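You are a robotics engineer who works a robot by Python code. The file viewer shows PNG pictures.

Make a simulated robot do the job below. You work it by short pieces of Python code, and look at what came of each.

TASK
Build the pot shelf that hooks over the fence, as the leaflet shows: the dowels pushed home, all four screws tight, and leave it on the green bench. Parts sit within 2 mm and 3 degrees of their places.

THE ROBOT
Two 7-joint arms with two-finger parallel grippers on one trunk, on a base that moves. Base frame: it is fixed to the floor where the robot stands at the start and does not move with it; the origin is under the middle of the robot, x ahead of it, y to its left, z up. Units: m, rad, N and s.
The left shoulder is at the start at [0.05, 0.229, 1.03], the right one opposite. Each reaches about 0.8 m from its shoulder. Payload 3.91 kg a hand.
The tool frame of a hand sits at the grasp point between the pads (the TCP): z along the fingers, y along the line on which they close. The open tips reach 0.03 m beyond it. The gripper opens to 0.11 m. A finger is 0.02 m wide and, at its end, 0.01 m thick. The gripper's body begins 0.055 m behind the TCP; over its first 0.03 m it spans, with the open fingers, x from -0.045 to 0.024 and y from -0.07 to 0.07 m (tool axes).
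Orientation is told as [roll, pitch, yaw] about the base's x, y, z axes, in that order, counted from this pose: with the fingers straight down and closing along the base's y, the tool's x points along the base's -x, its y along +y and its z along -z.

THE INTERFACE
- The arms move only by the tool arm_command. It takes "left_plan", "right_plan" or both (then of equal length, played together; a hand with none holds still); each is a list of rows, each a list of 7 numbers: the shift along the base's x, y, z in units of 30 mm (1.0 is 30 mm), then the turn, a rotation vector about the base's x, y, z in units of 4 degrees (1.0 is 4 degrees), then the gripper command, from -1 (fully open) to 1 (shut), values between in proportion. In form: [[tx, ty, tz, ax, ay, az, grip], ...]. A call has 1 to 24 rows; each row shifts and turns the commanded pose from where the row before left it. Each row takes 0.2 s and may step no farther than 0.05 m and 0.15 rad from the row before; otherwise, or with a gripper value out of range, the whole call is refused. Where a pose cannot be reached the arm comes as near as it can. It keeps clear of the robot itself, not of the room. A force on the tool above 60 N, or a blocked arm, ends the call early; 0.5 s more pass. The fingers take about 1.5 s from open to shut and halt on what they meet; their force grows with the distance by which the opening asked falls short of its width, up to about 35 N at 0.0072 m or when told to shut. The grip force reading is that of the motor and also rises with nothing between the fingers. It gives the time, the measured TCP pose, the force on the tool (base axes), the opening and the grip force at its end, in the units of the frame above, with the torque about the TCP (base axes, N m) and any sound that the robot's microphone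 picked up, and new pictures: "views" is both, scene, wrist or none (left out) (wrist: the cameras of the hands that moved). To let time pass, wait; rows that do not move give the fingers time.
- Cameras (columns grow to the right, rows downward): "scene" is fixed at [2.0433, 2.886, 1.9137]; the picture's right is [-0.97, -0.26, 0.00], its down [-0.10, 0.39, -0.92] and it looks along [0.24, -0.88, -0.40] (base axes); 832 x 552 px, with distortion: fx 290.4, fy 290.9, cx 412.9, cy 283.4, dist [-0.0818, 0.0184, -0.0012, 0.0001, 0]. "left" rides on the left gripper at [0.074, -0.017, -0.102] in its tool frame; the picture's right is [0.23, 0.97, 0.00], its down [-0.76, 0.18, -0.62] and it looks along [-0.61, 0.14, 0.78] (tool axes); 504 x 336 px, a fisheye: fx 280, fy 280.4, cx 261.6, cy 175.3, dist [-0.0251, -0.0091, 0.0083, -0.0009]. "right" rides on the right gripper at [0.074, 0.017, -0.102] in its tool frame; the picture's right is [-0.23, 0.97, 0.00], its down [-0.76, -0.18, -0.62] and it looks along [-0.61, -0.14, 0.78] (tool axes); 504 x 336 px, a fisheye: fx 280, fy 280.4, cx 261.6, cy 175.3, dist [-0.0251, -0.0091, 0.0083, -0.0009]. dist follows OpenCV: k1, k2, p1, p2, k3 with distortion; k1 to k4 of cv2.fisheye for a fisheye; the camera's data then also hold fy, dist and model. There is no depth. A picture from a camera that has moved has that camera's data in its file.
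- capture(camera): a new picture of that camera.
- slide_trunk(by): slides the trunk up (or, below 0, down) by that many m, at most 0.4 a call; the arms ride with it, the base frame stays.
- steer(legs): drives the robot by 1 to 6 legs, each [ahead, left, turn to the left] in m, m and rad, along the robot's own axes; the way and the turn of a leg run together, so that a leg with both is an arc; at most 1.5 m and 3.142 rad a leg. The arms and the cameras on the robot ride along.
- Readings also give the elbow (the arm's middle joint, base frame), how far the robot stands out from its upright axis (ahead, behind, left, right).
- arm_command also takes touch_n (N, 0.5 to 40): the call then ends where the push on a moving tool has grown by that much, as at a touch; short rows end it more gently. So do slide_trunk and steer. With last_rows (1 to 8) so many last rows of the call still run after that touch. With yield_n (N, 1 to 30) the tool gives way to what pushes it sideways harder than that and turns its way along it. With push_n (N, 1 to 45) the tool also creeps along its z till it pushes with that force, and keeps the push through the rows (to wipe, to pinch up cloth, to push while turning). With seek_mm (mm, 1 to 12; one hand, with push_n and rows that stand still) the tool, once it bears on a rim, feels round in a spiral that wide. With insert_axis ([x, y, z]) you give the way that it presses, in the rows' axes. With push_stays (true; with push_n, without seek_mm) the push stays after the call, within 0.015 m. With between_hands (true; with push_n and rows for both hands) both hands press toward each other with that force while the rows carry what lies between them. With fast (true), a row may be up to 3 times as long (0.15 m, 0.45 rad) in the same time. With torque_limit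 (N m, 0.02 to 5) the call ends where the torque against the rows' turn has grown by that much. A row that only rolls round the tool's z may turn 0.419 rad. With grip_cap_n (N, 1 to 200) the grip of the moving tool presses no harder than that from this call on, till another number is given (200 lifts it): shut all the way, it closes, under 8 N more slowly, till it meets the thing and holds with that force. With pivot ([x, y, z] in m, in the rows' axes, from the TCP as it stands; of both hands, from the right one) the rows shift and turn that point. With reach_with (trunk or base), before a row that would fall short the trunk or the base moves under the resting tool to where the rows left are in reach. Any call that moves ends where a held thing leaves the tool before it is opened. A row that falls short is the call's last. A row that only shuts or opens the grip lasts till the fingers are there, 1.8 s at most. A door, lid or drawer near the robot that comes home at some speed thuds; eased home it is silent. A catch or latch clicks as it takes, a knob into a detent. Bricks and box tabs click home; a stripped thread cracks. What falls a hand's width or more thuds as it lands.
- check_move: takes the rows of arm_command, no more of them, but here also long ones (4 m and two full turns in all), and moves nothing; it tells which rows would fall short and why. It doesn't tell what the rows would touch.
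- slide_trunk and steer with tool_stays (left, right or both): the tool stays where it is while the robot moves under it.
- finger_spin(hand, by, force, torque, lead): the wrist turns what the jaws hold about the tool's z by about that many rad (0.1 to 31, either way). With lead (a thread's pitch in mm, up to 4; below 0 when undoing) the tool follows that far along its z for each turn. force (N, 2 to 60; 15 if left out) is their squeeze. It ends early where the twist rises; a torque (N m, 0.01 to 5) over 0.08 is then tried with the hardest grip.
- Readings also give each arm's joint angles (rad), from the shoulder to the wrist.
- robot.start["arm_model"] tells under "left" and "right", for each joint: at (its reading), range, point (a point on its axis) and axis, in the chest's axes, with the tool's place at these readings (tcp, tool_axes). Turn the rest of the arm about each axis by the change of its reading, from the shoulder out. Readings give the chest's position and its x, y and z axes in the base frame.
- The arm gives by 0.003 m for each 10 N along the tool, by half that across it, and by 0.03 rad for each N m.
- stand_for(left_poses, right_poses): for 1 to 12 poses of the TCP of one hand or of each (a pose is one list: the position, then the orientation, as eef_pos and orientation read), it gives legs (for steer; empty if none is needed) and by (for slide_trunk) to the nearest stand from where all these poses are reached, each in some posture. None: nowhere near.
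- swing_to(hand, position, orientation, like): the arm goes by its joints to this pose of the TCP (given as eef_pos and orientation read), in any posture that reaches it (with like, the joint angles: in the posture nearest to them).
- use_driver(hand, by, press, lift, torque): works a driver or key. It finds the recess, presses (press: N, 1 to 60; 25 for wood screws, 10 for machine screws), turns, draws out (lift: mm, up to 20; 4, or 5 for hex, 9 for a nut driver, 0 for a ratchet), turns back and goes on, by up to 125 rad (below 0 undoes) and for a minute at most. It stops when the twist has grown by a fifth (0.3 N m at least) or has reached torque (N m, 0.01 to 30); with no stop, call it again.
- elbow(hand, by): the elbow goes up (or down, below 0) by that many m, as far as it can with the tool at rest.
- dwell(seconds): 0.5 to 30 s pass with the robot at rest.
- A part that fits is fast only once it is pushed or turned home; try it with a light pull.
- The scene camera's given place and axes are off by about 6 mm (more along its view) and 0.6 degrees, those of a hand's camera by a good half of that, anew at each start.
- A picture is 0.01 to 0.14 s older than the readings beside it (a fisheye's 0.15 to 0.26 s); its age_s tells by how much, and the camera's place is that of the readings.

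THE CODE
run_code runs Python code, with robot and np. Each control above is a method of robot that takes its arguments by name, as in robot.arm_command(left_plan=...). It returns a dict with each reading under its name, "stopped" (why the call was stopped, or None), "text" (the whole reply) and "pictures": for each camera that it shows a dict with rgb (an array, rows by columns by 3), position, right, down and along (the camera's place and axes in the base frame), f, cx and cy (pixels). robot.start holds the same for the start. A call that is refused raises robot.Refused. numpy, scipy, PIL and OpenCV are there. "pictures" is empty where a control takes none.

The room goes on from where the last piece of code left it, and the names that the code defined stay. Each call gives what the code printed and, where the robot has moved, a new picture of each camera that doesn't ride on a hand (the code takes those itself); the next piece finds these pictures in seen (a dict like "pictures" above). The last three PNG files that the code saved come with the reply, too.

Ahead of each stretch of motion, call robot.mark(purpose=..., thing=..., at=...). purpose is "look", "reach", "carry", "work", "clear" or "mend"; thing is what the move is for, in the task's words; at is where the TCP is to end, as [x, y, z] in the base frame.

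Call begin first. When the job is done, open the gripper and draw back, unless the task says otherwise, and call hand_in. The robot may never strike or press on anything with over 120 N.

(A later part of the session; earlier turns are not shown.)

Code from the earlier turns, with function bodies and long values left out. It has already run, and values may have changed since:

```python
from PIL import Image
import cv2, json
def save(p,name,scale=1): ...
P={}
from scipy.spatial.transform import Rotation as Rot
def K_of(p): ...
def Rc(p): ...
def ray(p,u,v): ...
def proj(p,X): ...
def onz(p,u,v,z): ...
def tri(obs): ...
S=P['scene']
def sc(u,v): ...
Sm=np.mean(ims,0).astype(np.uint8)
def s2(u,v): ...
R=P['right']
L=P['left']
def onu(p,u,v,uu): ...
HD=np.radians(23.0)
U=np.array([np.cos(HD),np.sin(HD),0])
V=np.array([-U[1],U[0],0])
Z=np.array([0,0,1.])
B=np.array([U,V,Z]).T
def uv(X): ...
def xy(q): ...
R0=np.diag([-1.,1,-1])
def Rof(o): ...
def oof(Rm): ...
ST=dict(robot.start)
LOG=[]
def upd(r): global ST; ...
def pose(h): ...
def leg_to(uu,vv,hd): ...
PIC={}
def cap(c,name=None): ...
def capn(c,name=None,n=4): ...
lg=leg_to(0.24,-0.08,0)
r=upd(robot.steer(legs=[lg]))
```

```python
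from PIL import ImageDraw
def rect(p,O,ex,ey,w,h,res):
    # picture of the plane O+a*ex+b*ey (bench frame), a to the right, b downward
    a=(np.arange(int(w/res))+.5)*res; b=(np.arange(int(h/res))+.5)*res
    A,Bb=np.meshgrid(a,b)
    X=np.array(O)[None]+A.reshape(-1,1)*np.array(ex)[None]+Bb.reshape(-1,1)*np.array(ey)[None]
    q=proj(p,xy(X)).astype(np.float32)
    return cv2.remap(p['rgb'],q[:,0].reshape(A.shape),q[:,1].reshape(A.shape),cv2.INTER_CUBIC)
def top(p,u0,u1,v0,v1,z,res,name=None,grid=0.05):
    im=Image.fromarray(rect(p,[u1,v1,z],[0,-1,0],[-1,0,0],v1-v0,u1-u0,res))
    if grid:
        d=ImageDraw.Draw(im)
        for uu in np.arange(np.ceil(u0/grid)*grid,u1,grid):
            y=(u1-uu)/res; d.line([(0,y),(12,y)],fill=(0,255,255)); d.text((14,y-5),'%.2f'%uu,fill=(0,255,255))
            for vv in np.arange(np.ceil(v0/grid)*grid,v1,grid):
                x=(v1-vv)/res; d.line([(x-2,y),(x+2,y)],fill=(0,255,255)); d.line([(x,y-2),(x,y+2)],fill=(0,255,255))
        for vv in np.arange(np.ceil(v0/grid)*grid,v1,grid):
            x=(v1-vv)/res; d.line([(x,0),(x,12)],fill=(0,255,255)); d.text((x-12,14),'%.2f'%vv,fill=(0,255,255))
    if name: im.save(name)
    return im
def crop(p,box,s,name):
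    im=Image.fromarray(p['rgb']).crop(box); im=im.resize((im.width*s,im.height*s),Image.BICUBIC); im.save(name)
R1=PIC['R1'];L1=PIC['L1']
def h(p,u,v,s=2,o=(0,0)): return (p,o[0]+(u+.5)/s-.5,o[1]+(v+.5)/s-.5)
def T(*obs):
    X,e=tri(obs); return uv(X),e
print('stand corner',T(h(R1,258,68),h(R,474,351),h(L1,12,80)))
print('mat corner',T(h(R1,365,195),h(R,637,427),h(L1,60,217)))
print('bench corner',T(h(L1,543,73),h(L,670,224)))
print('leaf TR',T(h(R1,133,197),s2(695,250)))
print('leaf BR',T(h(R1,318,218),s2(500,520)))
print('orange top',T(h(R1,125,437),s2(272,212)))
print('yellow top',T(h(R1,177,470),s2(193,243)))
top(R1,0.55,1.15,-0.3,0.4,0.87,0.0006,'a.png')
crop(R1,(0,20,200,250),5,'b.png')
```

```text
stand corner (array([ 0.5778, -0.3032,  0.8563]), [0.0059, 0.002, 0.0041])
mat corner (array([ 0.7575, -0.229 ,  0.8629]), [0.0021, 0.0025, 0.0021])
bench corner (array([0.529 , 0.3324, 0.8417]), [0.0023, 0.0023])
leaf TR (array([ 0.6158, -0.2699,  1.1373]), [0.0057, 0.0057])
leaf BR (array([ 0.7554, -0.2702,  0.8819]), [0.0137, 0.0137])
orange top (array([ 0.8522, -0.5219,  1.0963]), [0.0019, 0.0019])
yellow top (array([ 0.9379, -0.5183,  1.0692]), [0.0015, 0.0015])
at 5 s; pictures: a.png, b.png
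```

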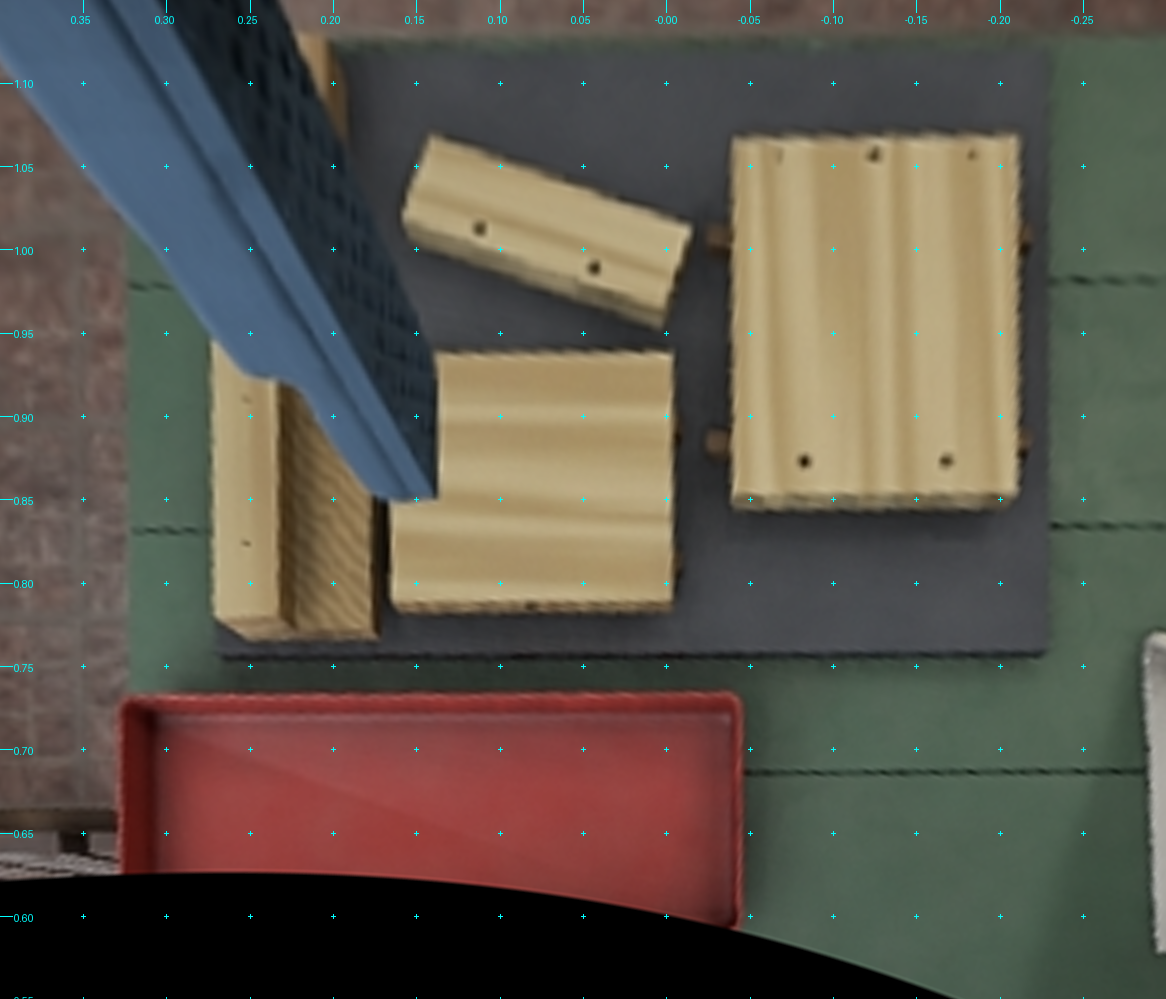

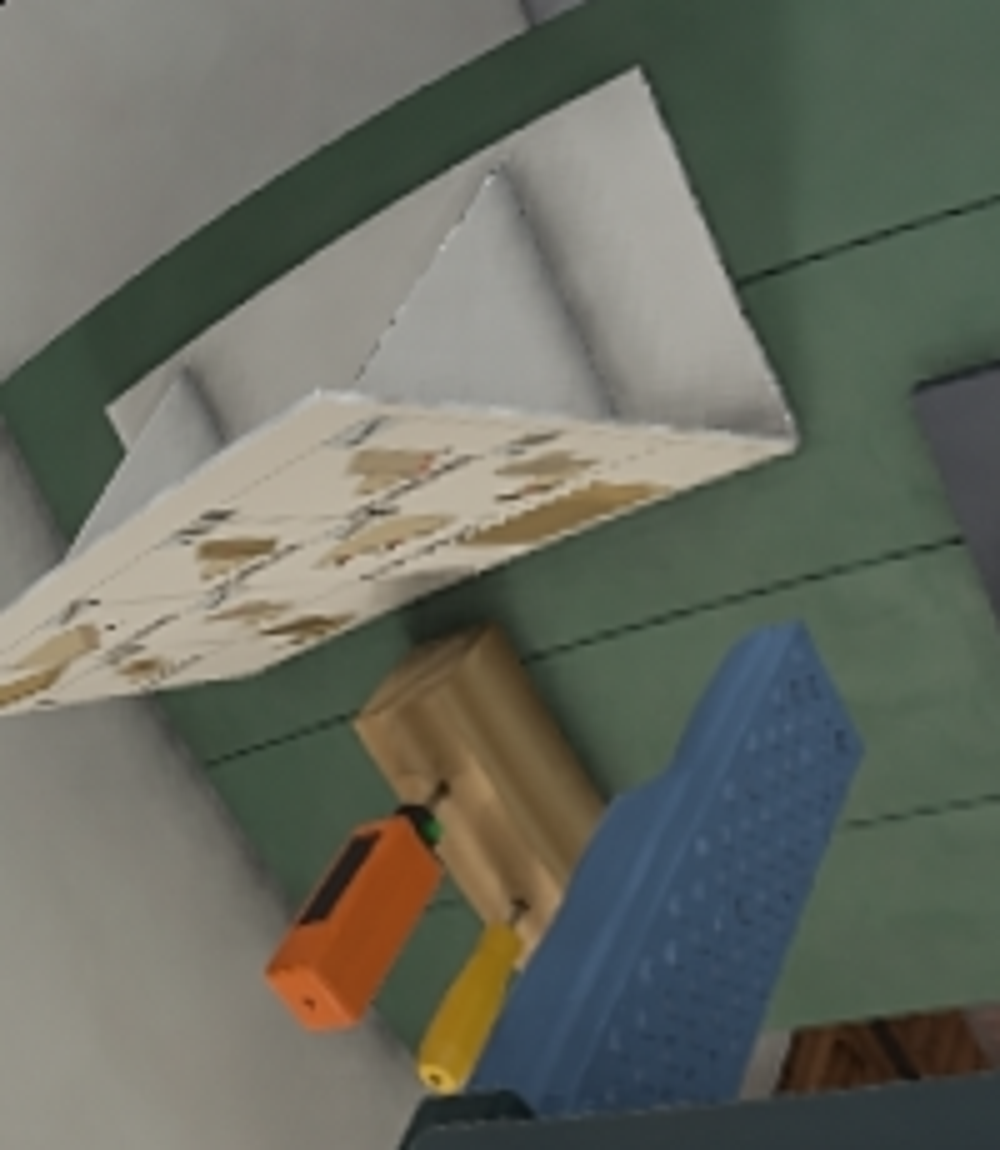

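```python
from scipy.optimize import least_squares
AM=robot.start['arm_model']
def chest():
    return np.array(ST['chest position']),np.array(ST['chest axes']).T
def rodr(a,t):
    K=np.array([[0,-a[2],a[1]],[a[2],0,-a[0]],[-a[1],a[0],0]])
    return np.eye(3)+np.sin(t)*K+(1-np.cos(t))*K@K
for hh in AM:
    AM[hh]['ax']=[np.array(a)/np.linalg.norm(a) for a in AM[hh]['axis']]
    AM[hh]['pt']=[np.array(a) for a in AM[hh]['point']]
def fk(hd,q,ch=None,full=False):
    m=AM[hd]; cp,cR=ch or chest()
    Rm=cR.copy(); t=cp.copy(); pts=[];axs=[]
    for i in range(7):
        pts.append(Rm@m['pt'][i]+t); axs.append(Rm@m['ax'][i])
        Ri=rodr(m['ax'][i],q[i]-m['at'][i]); ti=m['pt'][i]-Ri@m['pt'][i]
        t=Rm@ti+t; Rm=Rm@Ri
    p=Rm@np.array(m['tcp'])+t; Rt=Rm@np.array(m['tool_axes']).T
    return (p,Rt,pts,axs) if full else (p,Rt)
def ik(hd,p,Rt,q0,ch=None,it=60,mar=0.05):
    rg=np.array(AM[hd]['range']); q=np.clip(np.array(q0,float),rg[:,0]+mar,rg[:,1]-mar)
    for k in range(it):
        pp,RR,pts,axs=fk(hd,q,ch,True)
        e=np.r_[p-pp,0.3*Rot.from_matrix(Rt@RR.T).as_rotvec()]
        if np.linalg.norm(e)<2e-4: break
        J=np.array([np.r_[np.cross(a,pp-o),0.3*a] for a,o in zip(axs,pts)]).T
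        W=np.ones(7)
        for rep in range(2):
            Jw=J*W; dq=W*(Jw.T@np.linalg.solve(Jw@Jw.T+2e-4*np.eye(6),e))
            bad=((q<=rg[:,0]+mar+1e-6)&(dq<0))|((q>=rg[:,1]-mar-1e-6)&(dq>0))
            if not bad.any(): break
            W[bad]=0
        n=np.abs(dq).max()
        if n>0.3: dq*=0.3/n
        q=np.clip(q+dq,rg[:,0]+mar,rg[:,1]-mar)
    return q,float(np.linalg.norm(e))
for hd in ['left','right']:
    p,Rt=fk(hd,ST[hd+'_joint angles']); print(p-pose(hd)[0],Rot.from_matrix(Rt@pose(hd)[1].T).as_rotvec())
def onv(p,u,v,vv):
    o,d=ray(p,u,v); return o+d*(vv-o@V)/(d@V)
print('wall shelf',[uv(onv(*sc(u,v),vv)) for vv in (-0.65,) for u,v in [(388,365),(690,363),(750,195)]],uv(onv(*sc(322,348),-0.83)))
CAM={'left':np.array([0.074,-0.017,-0.102]),'right':np.array([0.074,0.017,-0.102])}
def lookpose(hd,C,Tg,roll,va=20):
    # camera at C (bench frame), the free middle of its picture on Tg; roll about the line of sight
    s=1 if hd=='left' else -1
    a=np.radians(va); dt=np.array([-np.sin(a)*0.974,s*np.sin(a)*0.227,np.cos(a)]); rt=np.array([s*0.227,0.974,0]); ut=np.cross(dt,rt)
    d=np.array(Tg,float)-np.array(C); d/=np.linalg.norm(d)
    r0=np.cross(d,[0,0,-1.]); r0/=np.linalg.norm(r0); r0=rodr(d,np.radians(roll))@r0
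    Rb=np.array([r0,np.cross(d,r0),d]).T@np.array([rt,ut,dt])
    Rw=B@Rb
    return xy(C)-Rw@CAM[hd],Rw
rng=np.random.default_rng(0)
def iks(hd,p,Rt,ch=None,n=12):
    rg=np.array(AM[hd]['range']); out=[]
    for k in range(n):
        q0=np.array(ST[hd+'_joint angles']) if k==0 else rng.uniform(rg[:,0],rg[:,1])
        q,e=ik(hd,p,Rt,q0,ch)
        if e<1e-3: out.append(q)
    return out
for C,Tg in [((0.87,-0.38,1.17),(0.68,-0.46,1.0)),((0.82,-0.55,1.24),(0.67,-0.58,1.02))]:
  for roll in range(-180,180,30):
    p,Rt=lookpose('right',C,Tg,roll)
    s=iks('right',p,Rt,n=8)
    w=p-0.19*Rt[:,2]
    print(roll,uv(p),'wrist',uv(w),len(s),s[0].round(2) if s else '')
```

```text
[-0.0017  0.0014 -0.0006] [-0.0011  0.0008  0.0036]
[-0.0009 -0.0007 -0.0003] [ 0.0016 -0.0008 -0.0027]
wall shelf [array([ 0.5875, -0.65  ,  1.3625]), array([-0.3924, -0.65  ,  1.358 ]), array([-0.3931, -0.65  ,  1.7898])] [ 0.636  -0.83    1.3704]
-180 [ 0.8047 -0.4072  1.0644] wrist [ 0.9697 -0.3377  1.1278] 0 
-150 [ 0.809  -0.4253  1.068 ] wrist [ 0.9815 -0.3879  1.1382] 0 
-120 [ 0.8064 -0.4409  1.0783] wrist [ 0.9743 -0.4313  1.1668] 0 
-90 [ 0.7977 -0.45    1.0923] wrist [ 0.9498 -0.4565  1.2059] 0 
-60 [ 0.7851 -0.4501  1.1064] wrist [ 0.9149 -0.4566  1.2451] 0 
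-30 [ 0.7721 -0.4412  1.1168] wrist [ 0.8786 -0.4316  1.2738] 0 
0 [ 0.7621 -0.4257  1.1206] wrist [ 0.8509 -0.3883  1.2844] 1 [ 1.99 -0.17  2.2   0.8   0.48  1.85 -1.14]
30 [ 0.7578 -0.4077  1.117 ] wrist [ 0.8391 -0.3382  1.274 ] 2 [ 2.09  0.4  -2.41  0.96 -1.07  1.96  0.09]
60 [ 0.7604 -0.392   1.1067] wrist [ 0.8464 -0.2947  1.2454] 1 [ 2.06 -0.3   2.51  0.94  0.04  1.67  0.05]
90 [ 0.7691 -0.3829  1.0927] wrist [ 0.8708 -0.2696  1.2063] 2 [ 1.83 -0.35  2.2   0.73  0.17  1.85  0.47]
120 [ 0.7816 -0.3828  1.0786] wrist [ 0.9058 -0.2695  1.1671] 0 
150 [ 0.7947 -0.3917  1.0682] wrist [ 0.942  -0.2944  1.1384] 0 
-180 [ 0.7811 -0.5575  1.1192] wrist [ 0.9334 -0.5271  1.2286] 0 
-150 [ 0.7809 -0.5762  1.1219] wrist [ 0.9325 -0.579   1.2363] 0 
-120 [ 0.7728 -0.5915  1.1295] wrist [ 0.91   -0.6215  1.2575] 0 
-90 [ 0.7591 -0.5994  1.1398] wrist [ 0.8718 -0.6431  1.2864] 0 
-60 [ 0.7435 -0.5976  1.1503] wrist [ 0.8283 -0.6381  1.3154] 0 
-30 [ 0.7301 -0.5868  1.1579] wrist [ 0.7911 -0.6077  1.3367] 0 
0 [ 0.7225 -0.5697  1.1608] wrist [ 0.7701 -0.5602  1.3445] 7 [ 2.21  0.83 -2.26  0.88 -1.21  1.95 -0.51]
30 [ 0.7228 -0.5511  1.1581] wrist [ 0.771  -0.5083  1.3368] 5 [ 1.68 -0.09  1.18  1.06  1.3   1.91 -1.05]
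60 [ 0.7308 -0.5358  1.1505] wrist [ 0.7935 -0.4658  1.3156] 8 [ 1.6  -0.16  1.1   1.06  1.25  1.88 -0.52]
90 [ 0.7445 -0.5279  1.1401] wrist [ 0.8317 -0.4442  1.2867] 3 [ 1.77 -0.17  1.58  0.87  0.74  1.76  0.22]
120 [ 0.7601 -0.5297  1.1297] wrist [ 0.8752 -0.4492  1.2577] 0 
150 [ 0.7735 -0.5405  1.122 ] wrist [ 0.9124 -0.4796  1.2365] 0
at 5 s; pictures: none, as the robot has not moved
```

```python
from scipy.spatial.transform import Slerp
from scipy.ndimage import gaussian_filter1d
GR={'left':-1.0,'right':-1.0}
def gw(w): return float(np.clip(1-2*w/0.11,-1,1))
def dense(p0,Ra,wps,N=400,vmax=0.042,wmax=0.135,smooth=0.6):
    Ps=[p0]+[w[0] for w in wps]; Rs=[Ra]+[w[1] for w in wps]
    dur=[max(np.linalg.norm(Ps[i+1]-Ps[i])/vmax,np.linalg.norm(Rot.from_matrix(Rs[i+1]@Rs[i].T).as_rotvec())/wmax,1e-3) for i in range(len(wps))]
    tt=np.r_[0,np.cumsum(dur)]; t=np.linspace(0,tt[-1],N)
    Pd=np.stack([np.interp(t,tt,np.array(Ps)[:,k]) for k in range(3)],1)
    Rd=Slerp(tt,Rot.from_matrix(np.array(Rs)))(np.clip(t,0,tt[-1]))
    if len(wps)>1 and smooth>0:
        sg=smooth*N/tt[-1]; m=min(int(4*sg)+1,N-1)
        Pe=np.r_[2*Pd[0]-Pd[m:0:-1],Pd,2*Pd[-1]-Pd[-2:-m-2:-1]]
        Pd=gaussian_filter1d(Pe,sg,axis=0,mode='nearest')[m:m+N]; Pd[0]=Ps[0]; Pd[-1]=Ps[-1]
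    return Pd,Rd,tt[-1]
def mkrows(hd,wps,grip=None,n=None,vmax=0.042,wmax=0.135,start=None,smooth=0.6,gfrom=0.0):
    p0,Ra=start or pose(hd)
    Pd,Rd,dur=dense(p0,Ra,wps,vmax=vmax,wmax=wmax,smooth=smooth)
    if n is None: n=max(2,int(np.ceil(dur))+1) if dur>0.3 else 1
    w=np.ones(n)
    if n>=3: w[0]=w[-1]=0.5
    s=np.r_[0,np.cumsum(w)]/w.sum(); x=np.linspace(0,1,len(Pd))
    Pp=np.stack([np.interp(s,x,Pd[:,k]) for k in range(3)],1); Rr=Slerp(x,Rd)(np.clip(s,0,1))
    g0=GR[hd]; g1=g0 if grip is None else grip
    rows=[]
    for i in range(n):
        g=g1 if (i+1)/n>gfrom else g0
        rows.append([*((Pp[i+1]-Pp[i])/0.03),*((Rr[i+1]*Rr[i].inv()).as_rotvec()/np.radians(4)),g])
    return [[float(a) for a in r] for r in rows]
def chk(hd,wps,**k):
    rows=mkrows(hd,wps,**k)
    if len(rows)>24: rows=mkrows(hd,wps,**{**k,'n':24})
    return robot.check_move(**{hd+'_plan':rows})
def show(hd):
    p,Rm=pose(hd)
    print(hd,'uvz',uv(p),'rpy(b)',np.degrees(oof(B.T@Rm)).round(2),'w',ST[hd+'_width'],'gf',ST[hd+'_finger_force'],'F',uv(ST[hd+'_wrist_force']).round(1),'M',uv(ST[hd+'_moment']).round(2),'elbow',uv(ST[hd+'_elbow']).round(3),'q',np.round(ST[hd+'_joint angles'],2))
def extra(r):
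    keys=[k for k in r if k not in('text','pictures')]
    return [l for l in r['text'].split('\n') if not any(l.startswith(k+':') for k in robot.start)]
def send(plans,**kw):
    n=len(next(iter(plans.values())))
    for i in range(0,n,24):
        r=upd(robot.arm_command(**{hd+'_plan':rows[i:i+24] for hd,rows in plans.items()},**kw))
        for hd,rows in plans.items(): GR[hd]=rows[min(i+23,n-1)][6]
        ex=extra(r)
        if r['stopped'] or ex: print('STOP:',r['stopped'],ex)
        if r['stopped']: break
    for hd in plans: show(hd)
    return r
def go(hd,wps,grip=None,n=None,vmax=0.042,wmax=0.135,smooth=0.6,gfrom=0.0,**kw):
    r=send({hd:mkrows(hd,wps,grip,n,vmax,wmax,smooth=smooth,gfrom=gfrom)},**kw)
    p,Rm=pose(hd); print('  err mm',(uv(p-wps[-1][0])*1000).round(1),'deg',np.degrees(uv(Rot.from_matrix(Rm@wps[-1][1].T).as_rotvec())).round(2))
    return r
def W(q,rpy=(0,0,0)): return xy(q),B@Rof(np.radians(rpy))
for roll in [30,60,90]:
    A=lookpose('right',(0.86,-0.36,1.17),(0.68,-0.40,1.0),roll)
    print(roll,np.degrees(oof(B.T@A[1])),uv(A[0]))
    yaw=np.degrees(oof(B.T@A[1]))[2]
    r=chk('right',[W((0.78,-0.22,1.24),(0,0,yaw*0.6)),A]); print({k:v for k,v in r.items() if k!='pictures'})
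```

```text
30 [ 17.8249 -26.1249 175.6283] [ 0.7477 -0.3665  1.1107]
{'stopped': None, 'text': 'right hand would fall short: row 7, 8, 9, 10, 11, 12, 13, 14, 15, 16, 17, 18, 19, 20, 21, 22, 23, 24 (row 7: joint 6, 7 at its end (1 is at the shoulder); short by 0.004 m and 0.017 rad; another posture of the arm reaches the last pose; with reach_with the robot looks for a place from which the rows are in reach)', 'right hand would fall short': 'row 7, 8, 9, 10, 11, 12, 13, 14, 15, 16, 17, 18, 19, 20, 21, 22, 23, 24 (row 7: joint 6, 7 at its end (1 is at the shoulder); short by 0.004 m and 0.017 rad; another posture of the arm reaches the last pose; with reach_with the robot looks for a place from which the rows are in reach)'}
60 [ 37.9271 -14.7816 147.9168] [ 0.7535 -0.3514  1.101 ]
{'stopped': None, 'text': 'right hand would fall short: row 8, 9, 10, 11, 12, 13, 14, 15, 16, 17, 18, 19, 20, 21, 22, 23 (row 8: joint 6, 7 at its end (1 is at the shoulder); short by 0.019 m and 0.122 rad; another posture of the arm reaches the last pose; with reach_with the robot looks for a place from which the rows are in reach)', 'right hand would fall short': 'row 8, 9, 10, 11, 12, 13, 14, 15, 16, 17, 18, 19, 20, 21, 22, 23 (row 8: joint 6, 7 at its end (1 is at the shoulder); short by 0.019 m and 0.122 rad; another posture of the arm reaches the last pose; with reach_with the robot looks for a place from which the rows are in reach)'}
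90 [ 50.3529   3.3782 126.0735] [ 0.7645 -0.3439  1.0876]
{'stopped': None, 'text': 'right hand would fall short: row 7, 8, 9, 10, 11, 12, 13, 14, 15, 16, 17, 18, 19, 20 (row 7: joint 6, 7 at its end (1 is at the shoulder); short by 0.008 m and 0.035 rad; another posture of the arm reaches the last pose; with reach_with the robot looks for a place from which the rows are in reach)', 'right hand would fall short': 'row 7, 8, 9, 10, 11, 12, 13, 14, 15, 16, 17, 18, 19, 20 (row 7: joint 6, 7 at its end (1 is at the shoulder); short by 0.008 m and 0.035 rad; another posture of the arm reaches the last pose; with reach_with the robot looks for a place from which the rows are in reach)'}
at 5 s; pictures: scene
```

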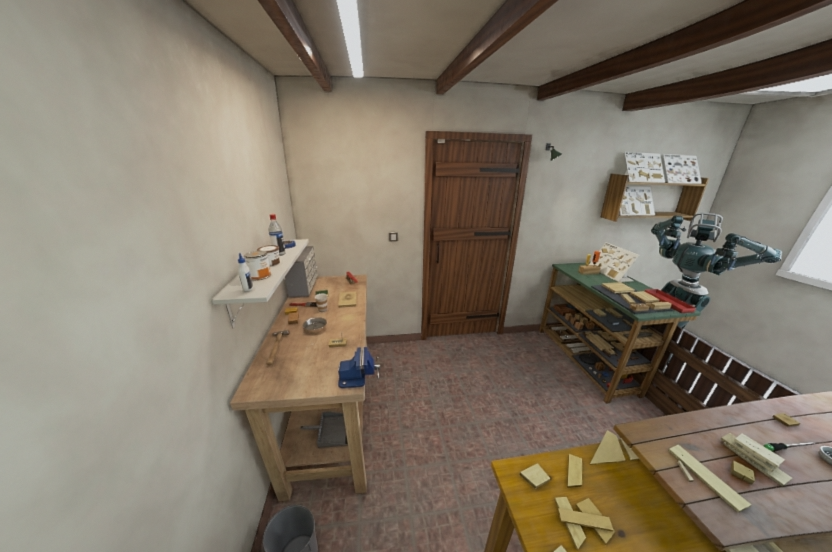

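```python
def ctext(r): return r['text'][:420]
for C,Tg in [((0.86,-0.38,1.17),(0.68,-0.42,1.0)),((0.84,-0.40,1.22),(0.68,-0.45,1.0))]:
  for roll in [-20,0,15,30,60]:
    A=lookpose('right',C,Tg,roll)
    print(roll,np.degrees(oof(B.T@A[1])).round(0),uv(A[0]))
    r=chk('right',[W((0.76,-0.22,1.24),(0,0,-100)),A]); print('   ',ctext(r))
```

```text
-20 [ -21.  -20. -133.] [ 0.7527 -0.4168  1.1126]
    every row is in reach
0 [  -7.  -27. -153.] [ 0.7485 -0.405   1.1142]
    every row is in reach
15 [   6.  -28. -169.] [ 0.7472 -0.3956  1.1134]
    every row is in reach
30 [ 18. -26. 176.] [ 0.7477 -0.3865  1.1107]
    every row is in reach
60 [ 38. -15. 148.] [ 0.7535 -0.3714  1.101 ]
    every row is in reach
-20 [ -16.  -12. -130.] [ 0.7474 -0.4423  1.1438]
    every row is in reach
0 [  -4.  -17. -149.] [ 0.7419 -0.4309  1.1452]
    every row is in reach
15 [   5.  -18. -164.] [ 0.74   -0.4216  1.1445]
    every row is in reach
30 [  15.  -17. -178.] [ 0.7401 -0.4123  1.1423]
    every row is in reach
60 [ 31.  -8. 154.] [ 0.7461 -0.3964  1.1343]
    every row is in reach
at 5 s; pictures: scene
```

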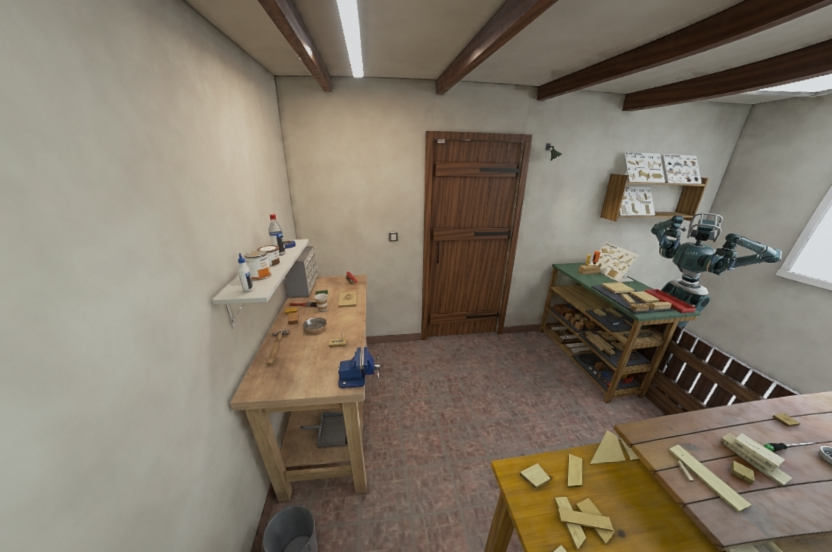

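```python
A=lookpose('right',(0.85,-0.40,1.21),(0.68,-0.46,1.0),5)
robot.mark(purpose='look',thing='the leaflet',at=list(A[0]))
r=go('right',[W((0.76,-0.22,1.25),(0,0,-95))])
save(capn('right','R2'),'a.png',2)
if not r['stopped']:
    r=go('right',[A])
    save(capn('right','R3',6),'b.png',3)
```

```text
STOP: None ["right joints allow a turn about the tool's z of: [4.014, -2.269]"]
right uvz [ 0.7607 -0.2234  1.2492] rpy(b) [ -0.11   0.   -94.91] w 0.1099 gf 0.0 F [-0.4 -0.1  0. ] M [-0.01  0.    0.02] elbow [ 0.518 -0.387  1.368] q [ 2.3   0.33 -2.03  1.07 -0.89  1.76 -0.83]
  err mm [ 0.7 -3.4 -0.8] deg [0.01 0.11 0.09]
STOP: None ["right joints allow a turn about the tool's z of: [3.316, -2.793]"]
right uvz [ 0.747  -0.4312  1.1429] rpy(b) [  -1.38  -21.14 -151.51] w 0.1099 gf 0.1 F [ 0.3 -0.4 -0.1] M [-0.01  0.   -0.01] elbow [ 0.515 -0.466  1.322] q [ 2.19  0.59 -2.33  1.06 -1.02  1.89 -0.24]
  err mm [-1.2  1.6  1.7] deg [-0.28  0.31  0.08]
at 10 s; pictures: scene, a.png, b.png
```

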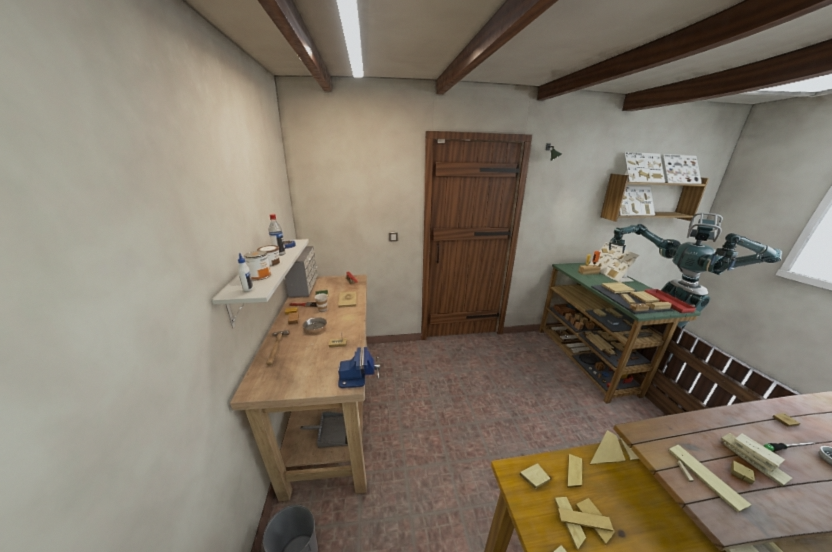

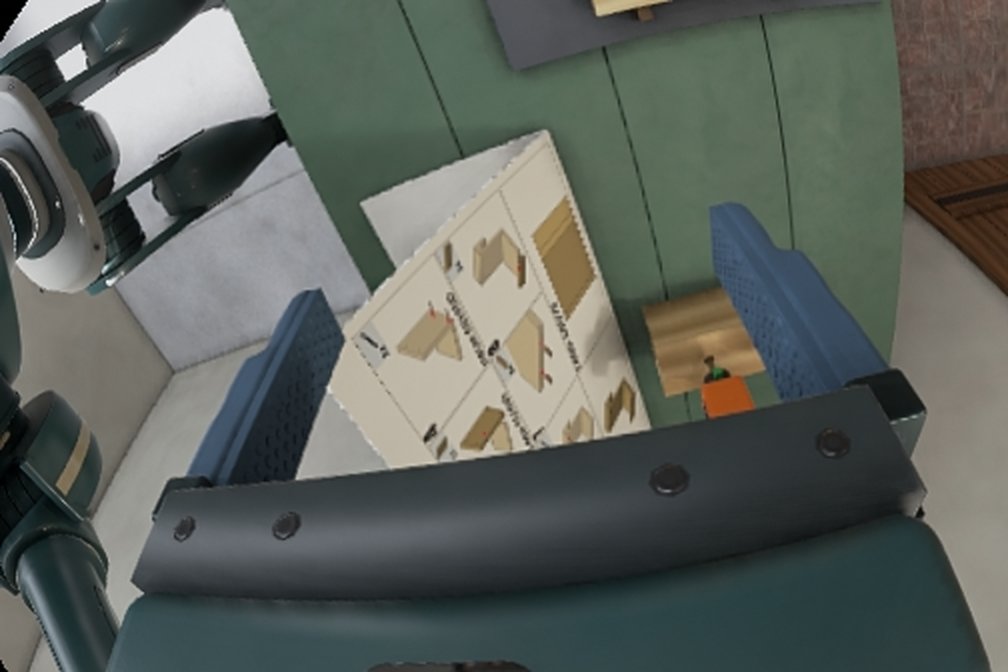

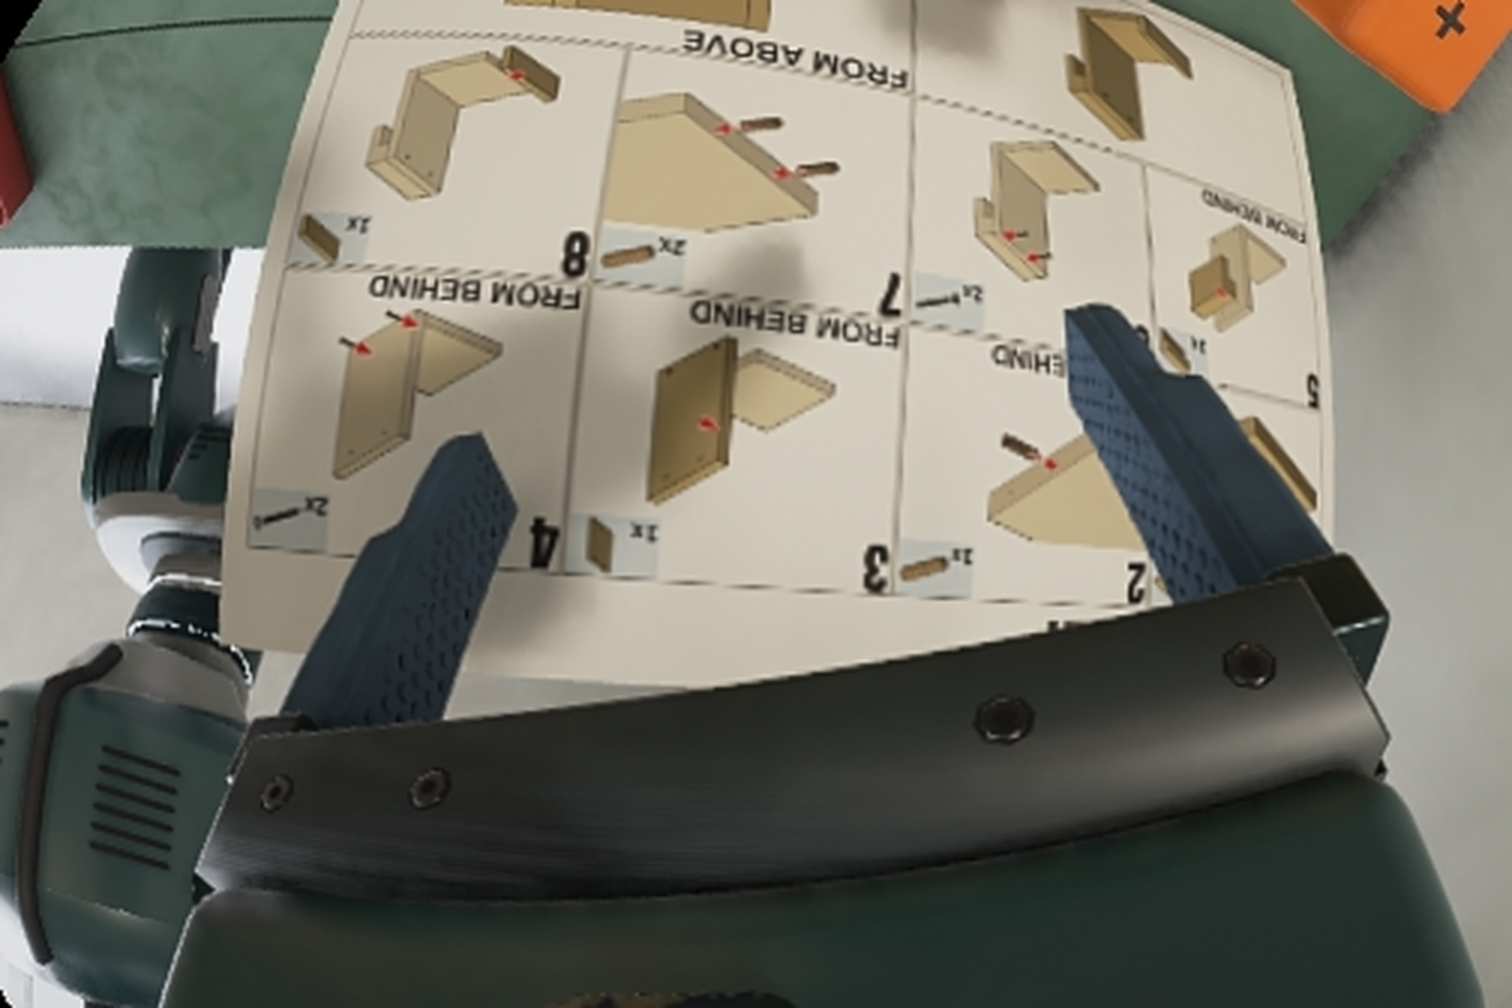

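```python
R2=PIC['R2'];R3=PIC['R3']
def extra(r):
    return [l for l in r['text'].split('\n') if not any(l.startswith(k+':') for k in robot.start) and 'joints allow' not in l]
print('TR',T(h(R1,133,197),h(R2,328,390),h(R3,220,648,3)))
print('BR',T(h(R1,318,218),h(R2,548,130)))
print('BL',T(h(R3,1292,72,3),h(R1,240,682,5,(0,20))))
print('mat corner',T(h(R1,365,195),h(R2,515,70)))
print('stand corner',T(h(R1,258,68),h(R2,360,202)))
print('orange X',T(h(R1,308,1002,5,(0,20)),h(R3,1450,20,3)))
TRc=T(h(R1,133,197),h(R2,328,390),h(R3,220,648,3))[0]; BRc=T(h(R1,318,218),h(R2,548,130))[0]
ey=(BRc-TRc); print(np.linalg.norm(ey)); ey[1]=0; ey/=np.linalg.norm(ey)
O=TRc+np.array([0,-0.46,0])
im=Image.fromarray(rect(R3,O,[0,1,0],ey,0.47,0.33,0.0003)); im.save('a.png')
im=Image.fromarray(rect(R2,O,[0,1,0],ey,0.47,0.33,0.0004)); im.save('b.png')
```

```text
TR (array([ 0.62  , -0.2991,  1.1282]), [0.0097, 0.0114, 0.0019])
BR (array([ 0.762 , -0.2823,  0.8866]), [0.0009, 0.0009])
BL (array([ 0.7797, -0.6826,  0.8983]), [0.0019, 0.0019])
mat corner (array([ 0.7525, -0.223 ,  0.8826]), [0.0018, 0.0018])
stand corner (array([ 0.5806, -0.287 ,  0.8861]), [0.0034, 0.0034])
orange X (array([ 0.8516, -0.5211,  1.1004]), [0.0004, 0.0004])
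0.28071273456394225
at 10 s; pictures: a.png, b.png
```

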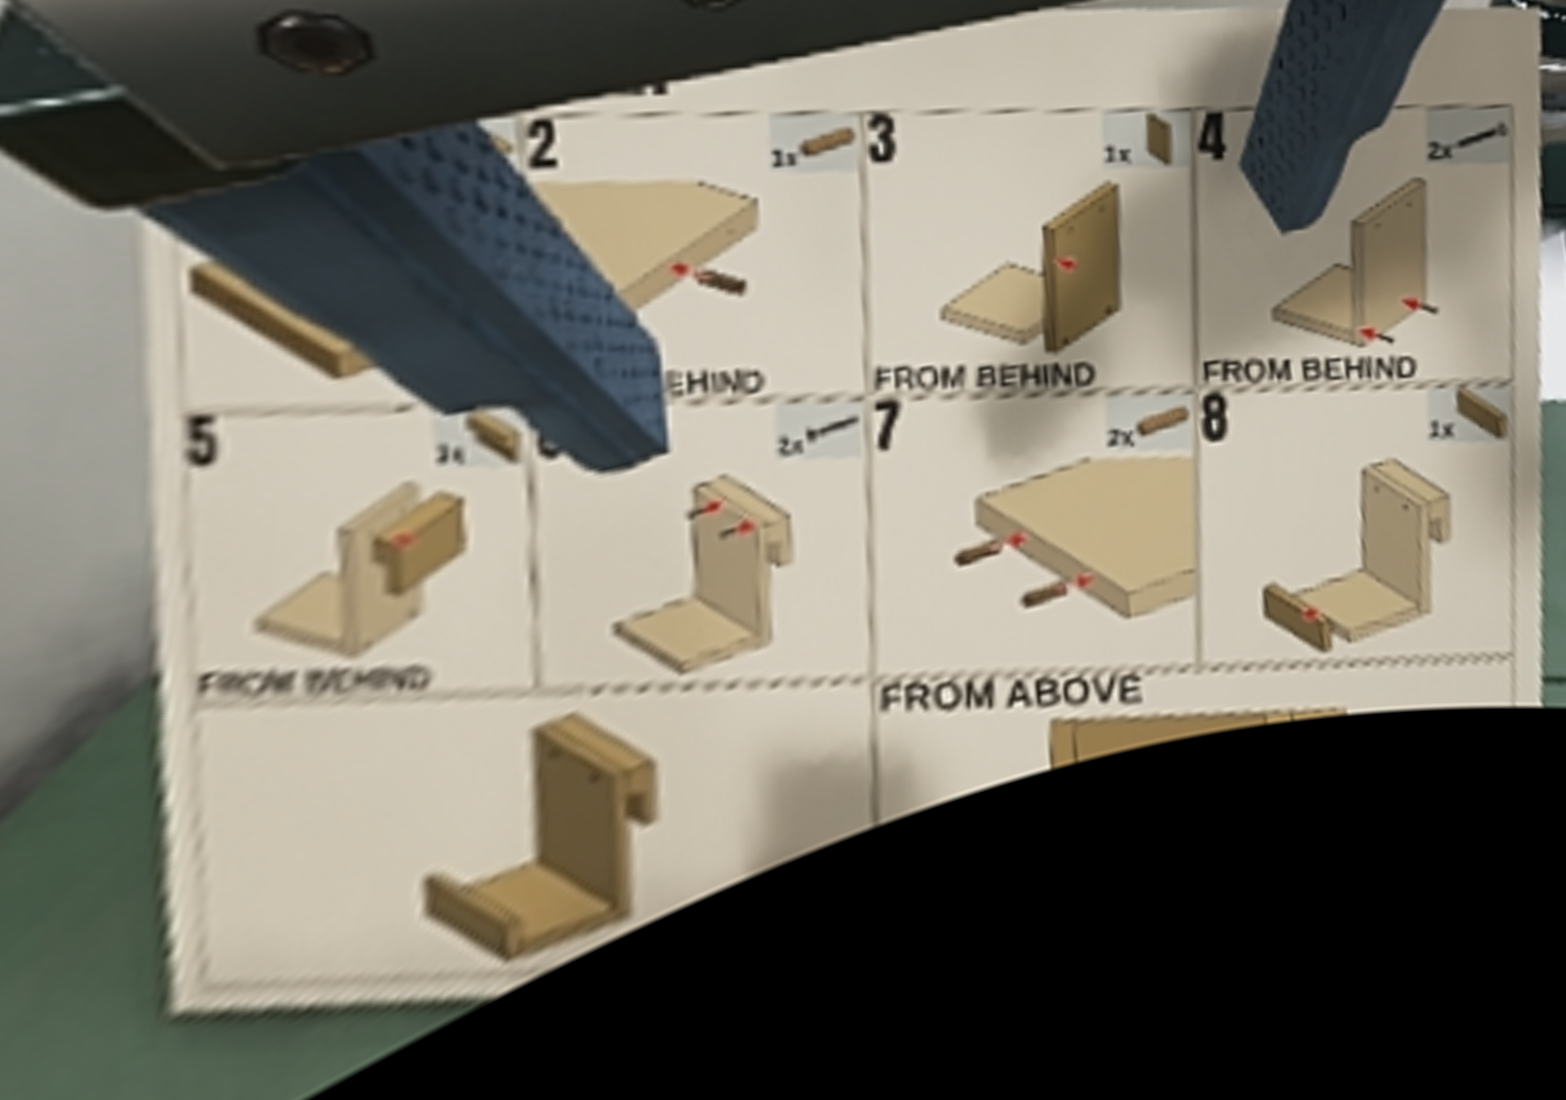

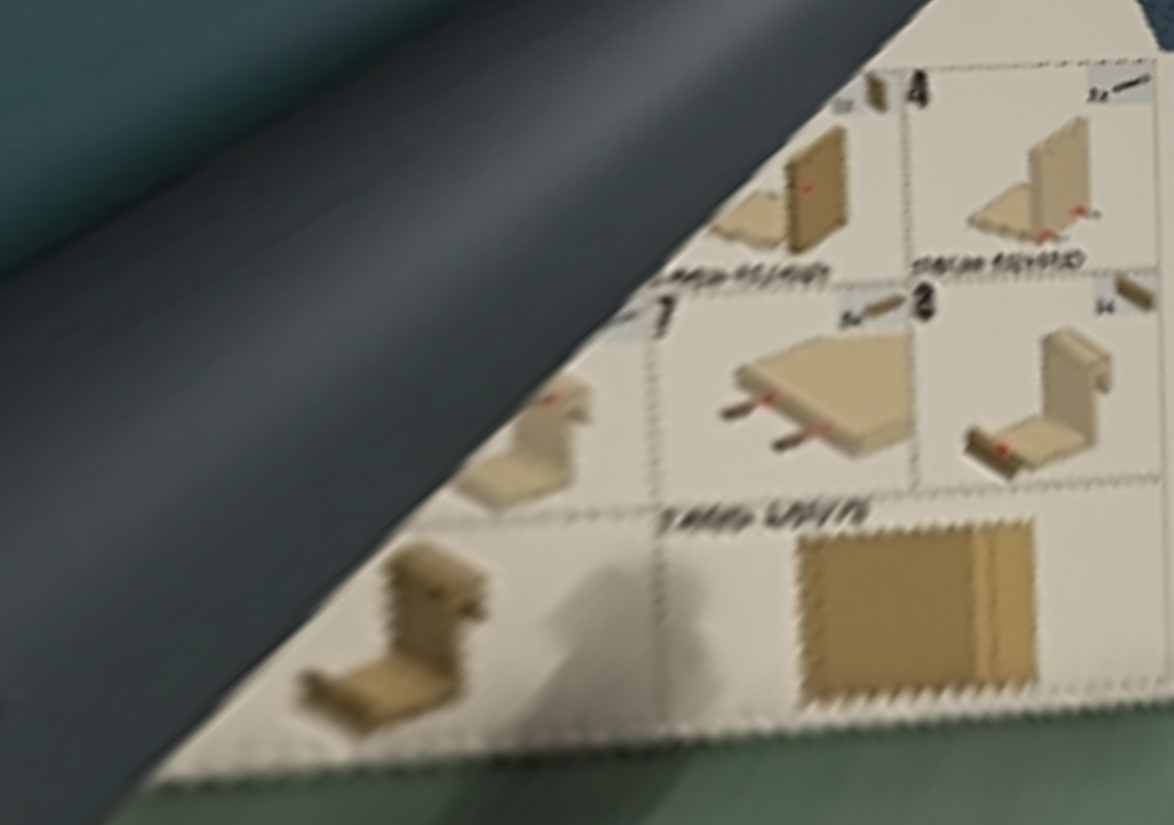

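```python
print(ST['stands out'],ST['trunk travel left (down, up)'],uv(ST['chest position']))
crop(R2,(0,0,200,200),5,'a.png'); crop(R3,(0,40,140,336),4,'b.png')
S2=capn('scene','S2',6)
crop(S2,(650,200,800,380),6,'c.png')
print([uv(onz(*h(R2,u,v),0)) for u,v in [(200,250),(150,120),(270,170),(230,60),(120,290)]])
```

```text
[0.636, 0.295, 0.565, 0.462] [-0.398, 0.105] [ 0.2375 -0.0784  1.1802]
[array([-0.3745, -0.4902,  0.    ]), array([-0.2979, -0.0537,  0.    ]), array([-0.0107, -0.3681, -0.    ]), array([ 0.0284, -0.0371,  0.    ]), array([-0.8093, -0.4781,  0.    ])]
at 10 s; pictures: a.png, b.png, c.png
```

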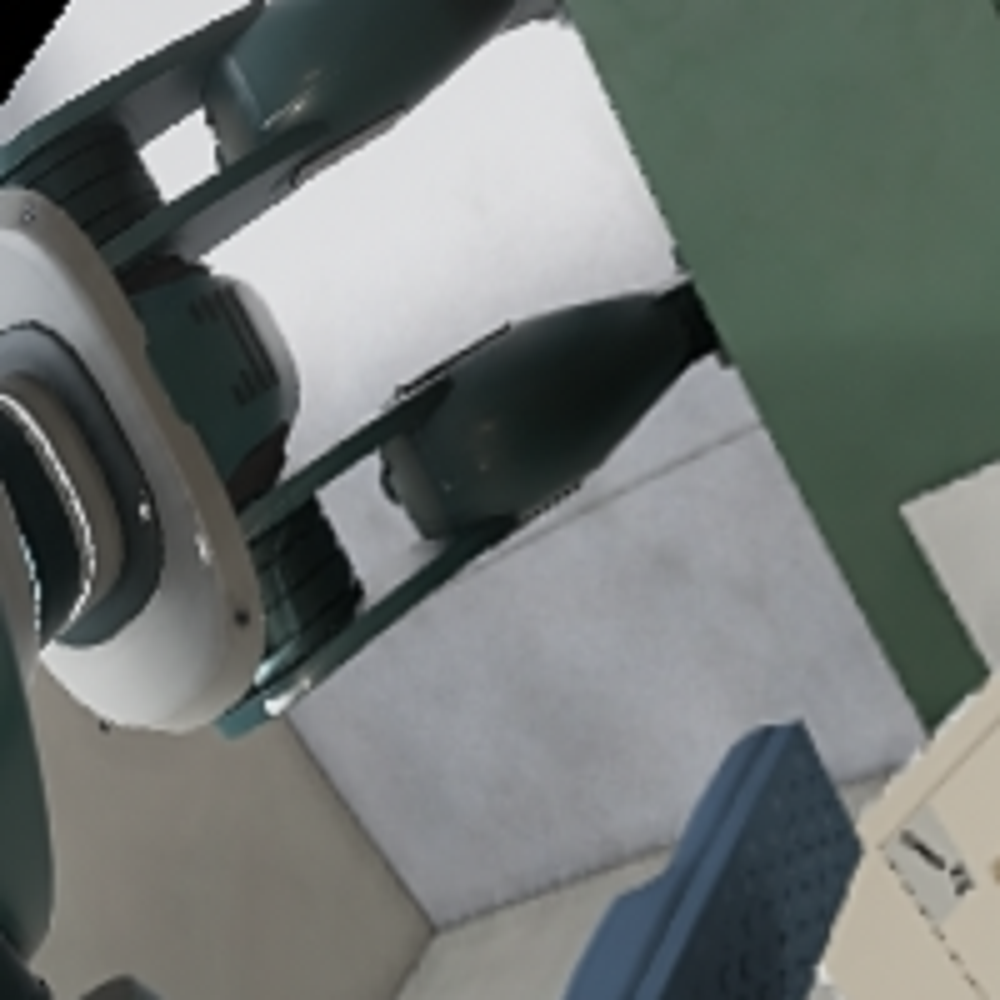

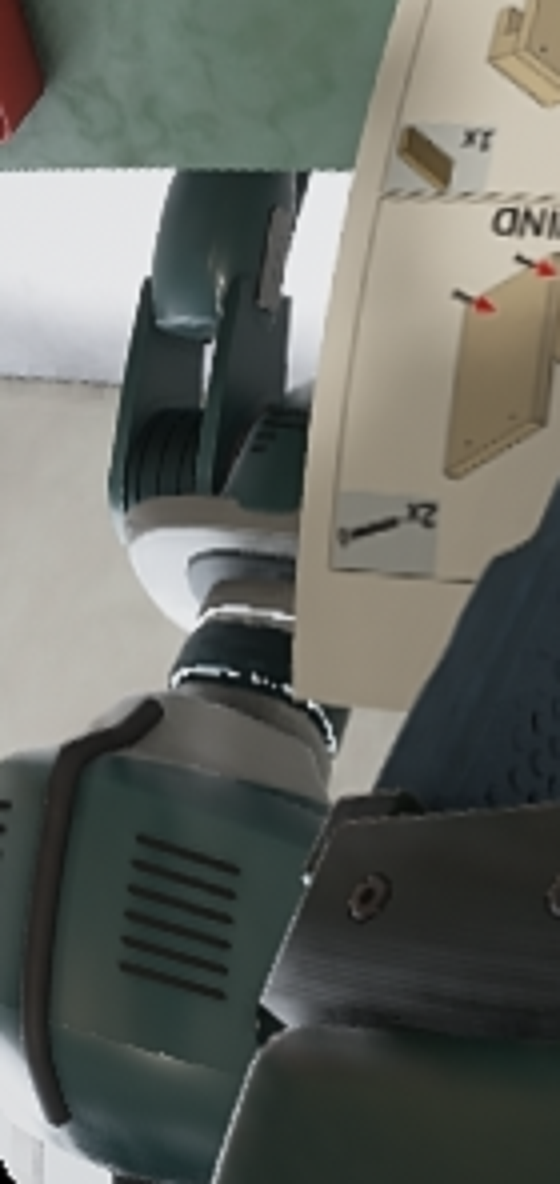

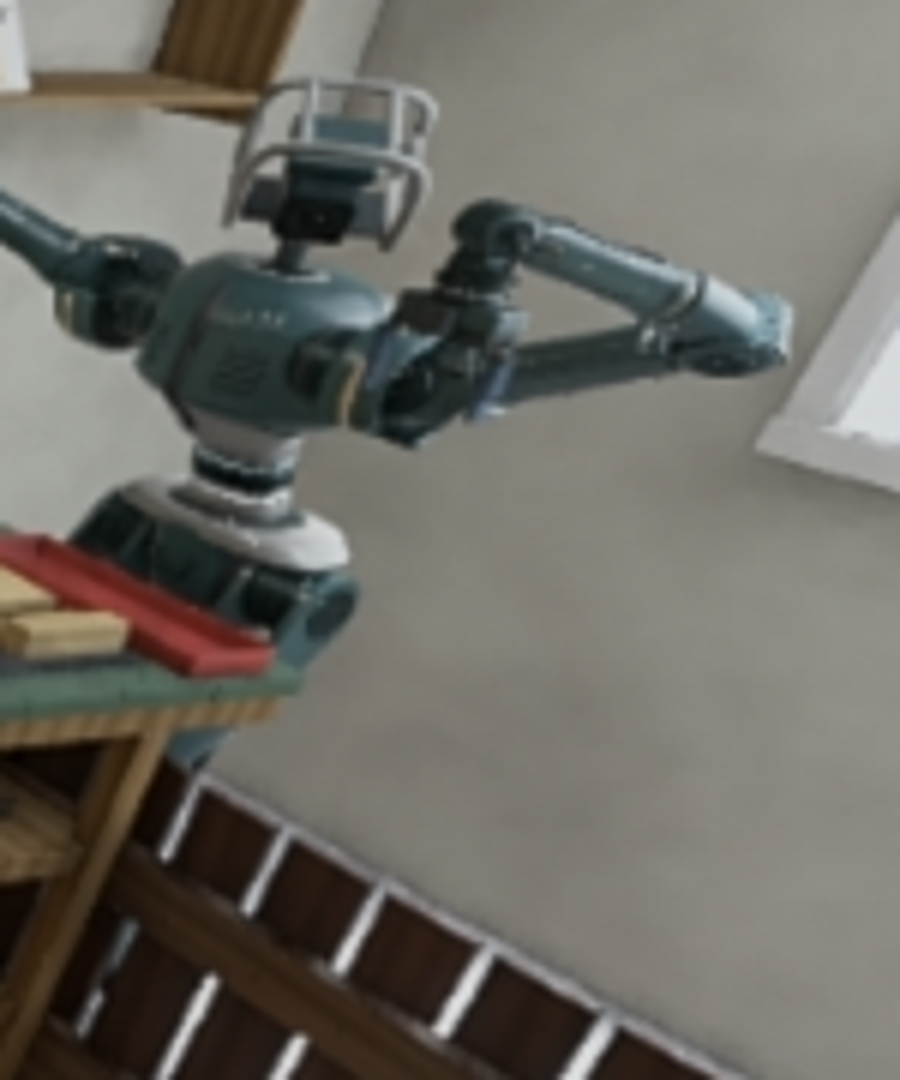

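```python
print('knee',T(h(R2,225,110,5),h(R3,185,320,4,(0,40))))
crop(L1,(140,120,240,235),9,'a.png'); crop(R1,(340,50,430,200),7,'b.png'); crop(S2,(620,292,680,318),22,'c.png')
for zz in [0.883,0.92]:
    print(zz,'L1',[uv(onz(*h(L1,u,v),zz)) for u,v in [(348,416),(394,420),(335,270),(412,281),(393,415)]])
    print(zz,'R1',[uv(onz(*h(R1,u,v),zz)) for u,v in [(753,345),(757,379),(772,379),(737,133),(815,135)]])
    print(zz,'S',[uv(onz(*s2(u,v),zz)) for u,v in [(605,742),(635,768),(790,760),(640,812),(790,803),(700,750),(845,752),(1015,740)]])
```

```text
knee (array([0.2524, 0.0491, 0.7256]), [0.0077, 0.0077])
0.883 L1 [array([0.9672, 0.191 , 0.883 ]), array([0.9583, 0.2501, 0.883 ]), array([0.757 , 0.1691, 0.883 ]), array([0.7533, 0.2504, 0.883 ]), array([0.9498, 0.2482, 0.883 ])]
0.883 R1 [array([1.0497, 0.1882, 0.883 ]), array([1.1121, 0.1973, 0.883 ]), array([1.1178, 0.2205, 0.883 ]), array([0.7644, 0.171 , 0.883 ]), array([0.7751, 0.2637, 0.883 ])]
0.883 S [array([1.0372, 0.1666, 0.883 ]), array([1.0489, 0.209 , 0.883 ]), array([0.9093, 0.2181, 0.883 ]), array([1.1042, 0.2716, 0.883 ]), array([0.972, 0.279, 0.883]), array([0.9695, 0.1912, 0.883 ]), array([0.8511, 0.2138, 0.883 ]), array([0.6872, 0.2194, 0.883 ])]
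0.92 L1 [array([0.9267, 0.1989, 0.92  ]), array([0.9185, 0.2533, 0.92  ]), array([0.7328, 0.1786, 0.92  ]), array([0.7294, 0.2536, 0.92  ]), array([0.9106, 0.2516, 0.92  ])]
0.92 R1 [array([1.0171, 0.1745, 0.92  ]), array([1.0752, 0.183 , 0.92  ]), array([1.0805, 0.2046, 0.92  ]), array([0.7515, 0.1585, 0.92  ]), array([0.7615, 0.2448, 0.92  ])]
0.92 S [array([1.1079, 0.2273, 0.92  ]), array([1.1192, 0.2682, 0.92  ]), array([0.9847, 0.2769, 0.92  ]), array([1.1726, 0.3285, 0.92  ]), array([1.0451, 0.3357, 0.92  ]), array([1.0427, 0.2511, 0.92  ]), array([0.9285, 0.2728, 0.92  ]), array([0.7706, 0.2782, 0.92  ])]
at 10 s; pictures: a.png, b.png, c.png
```

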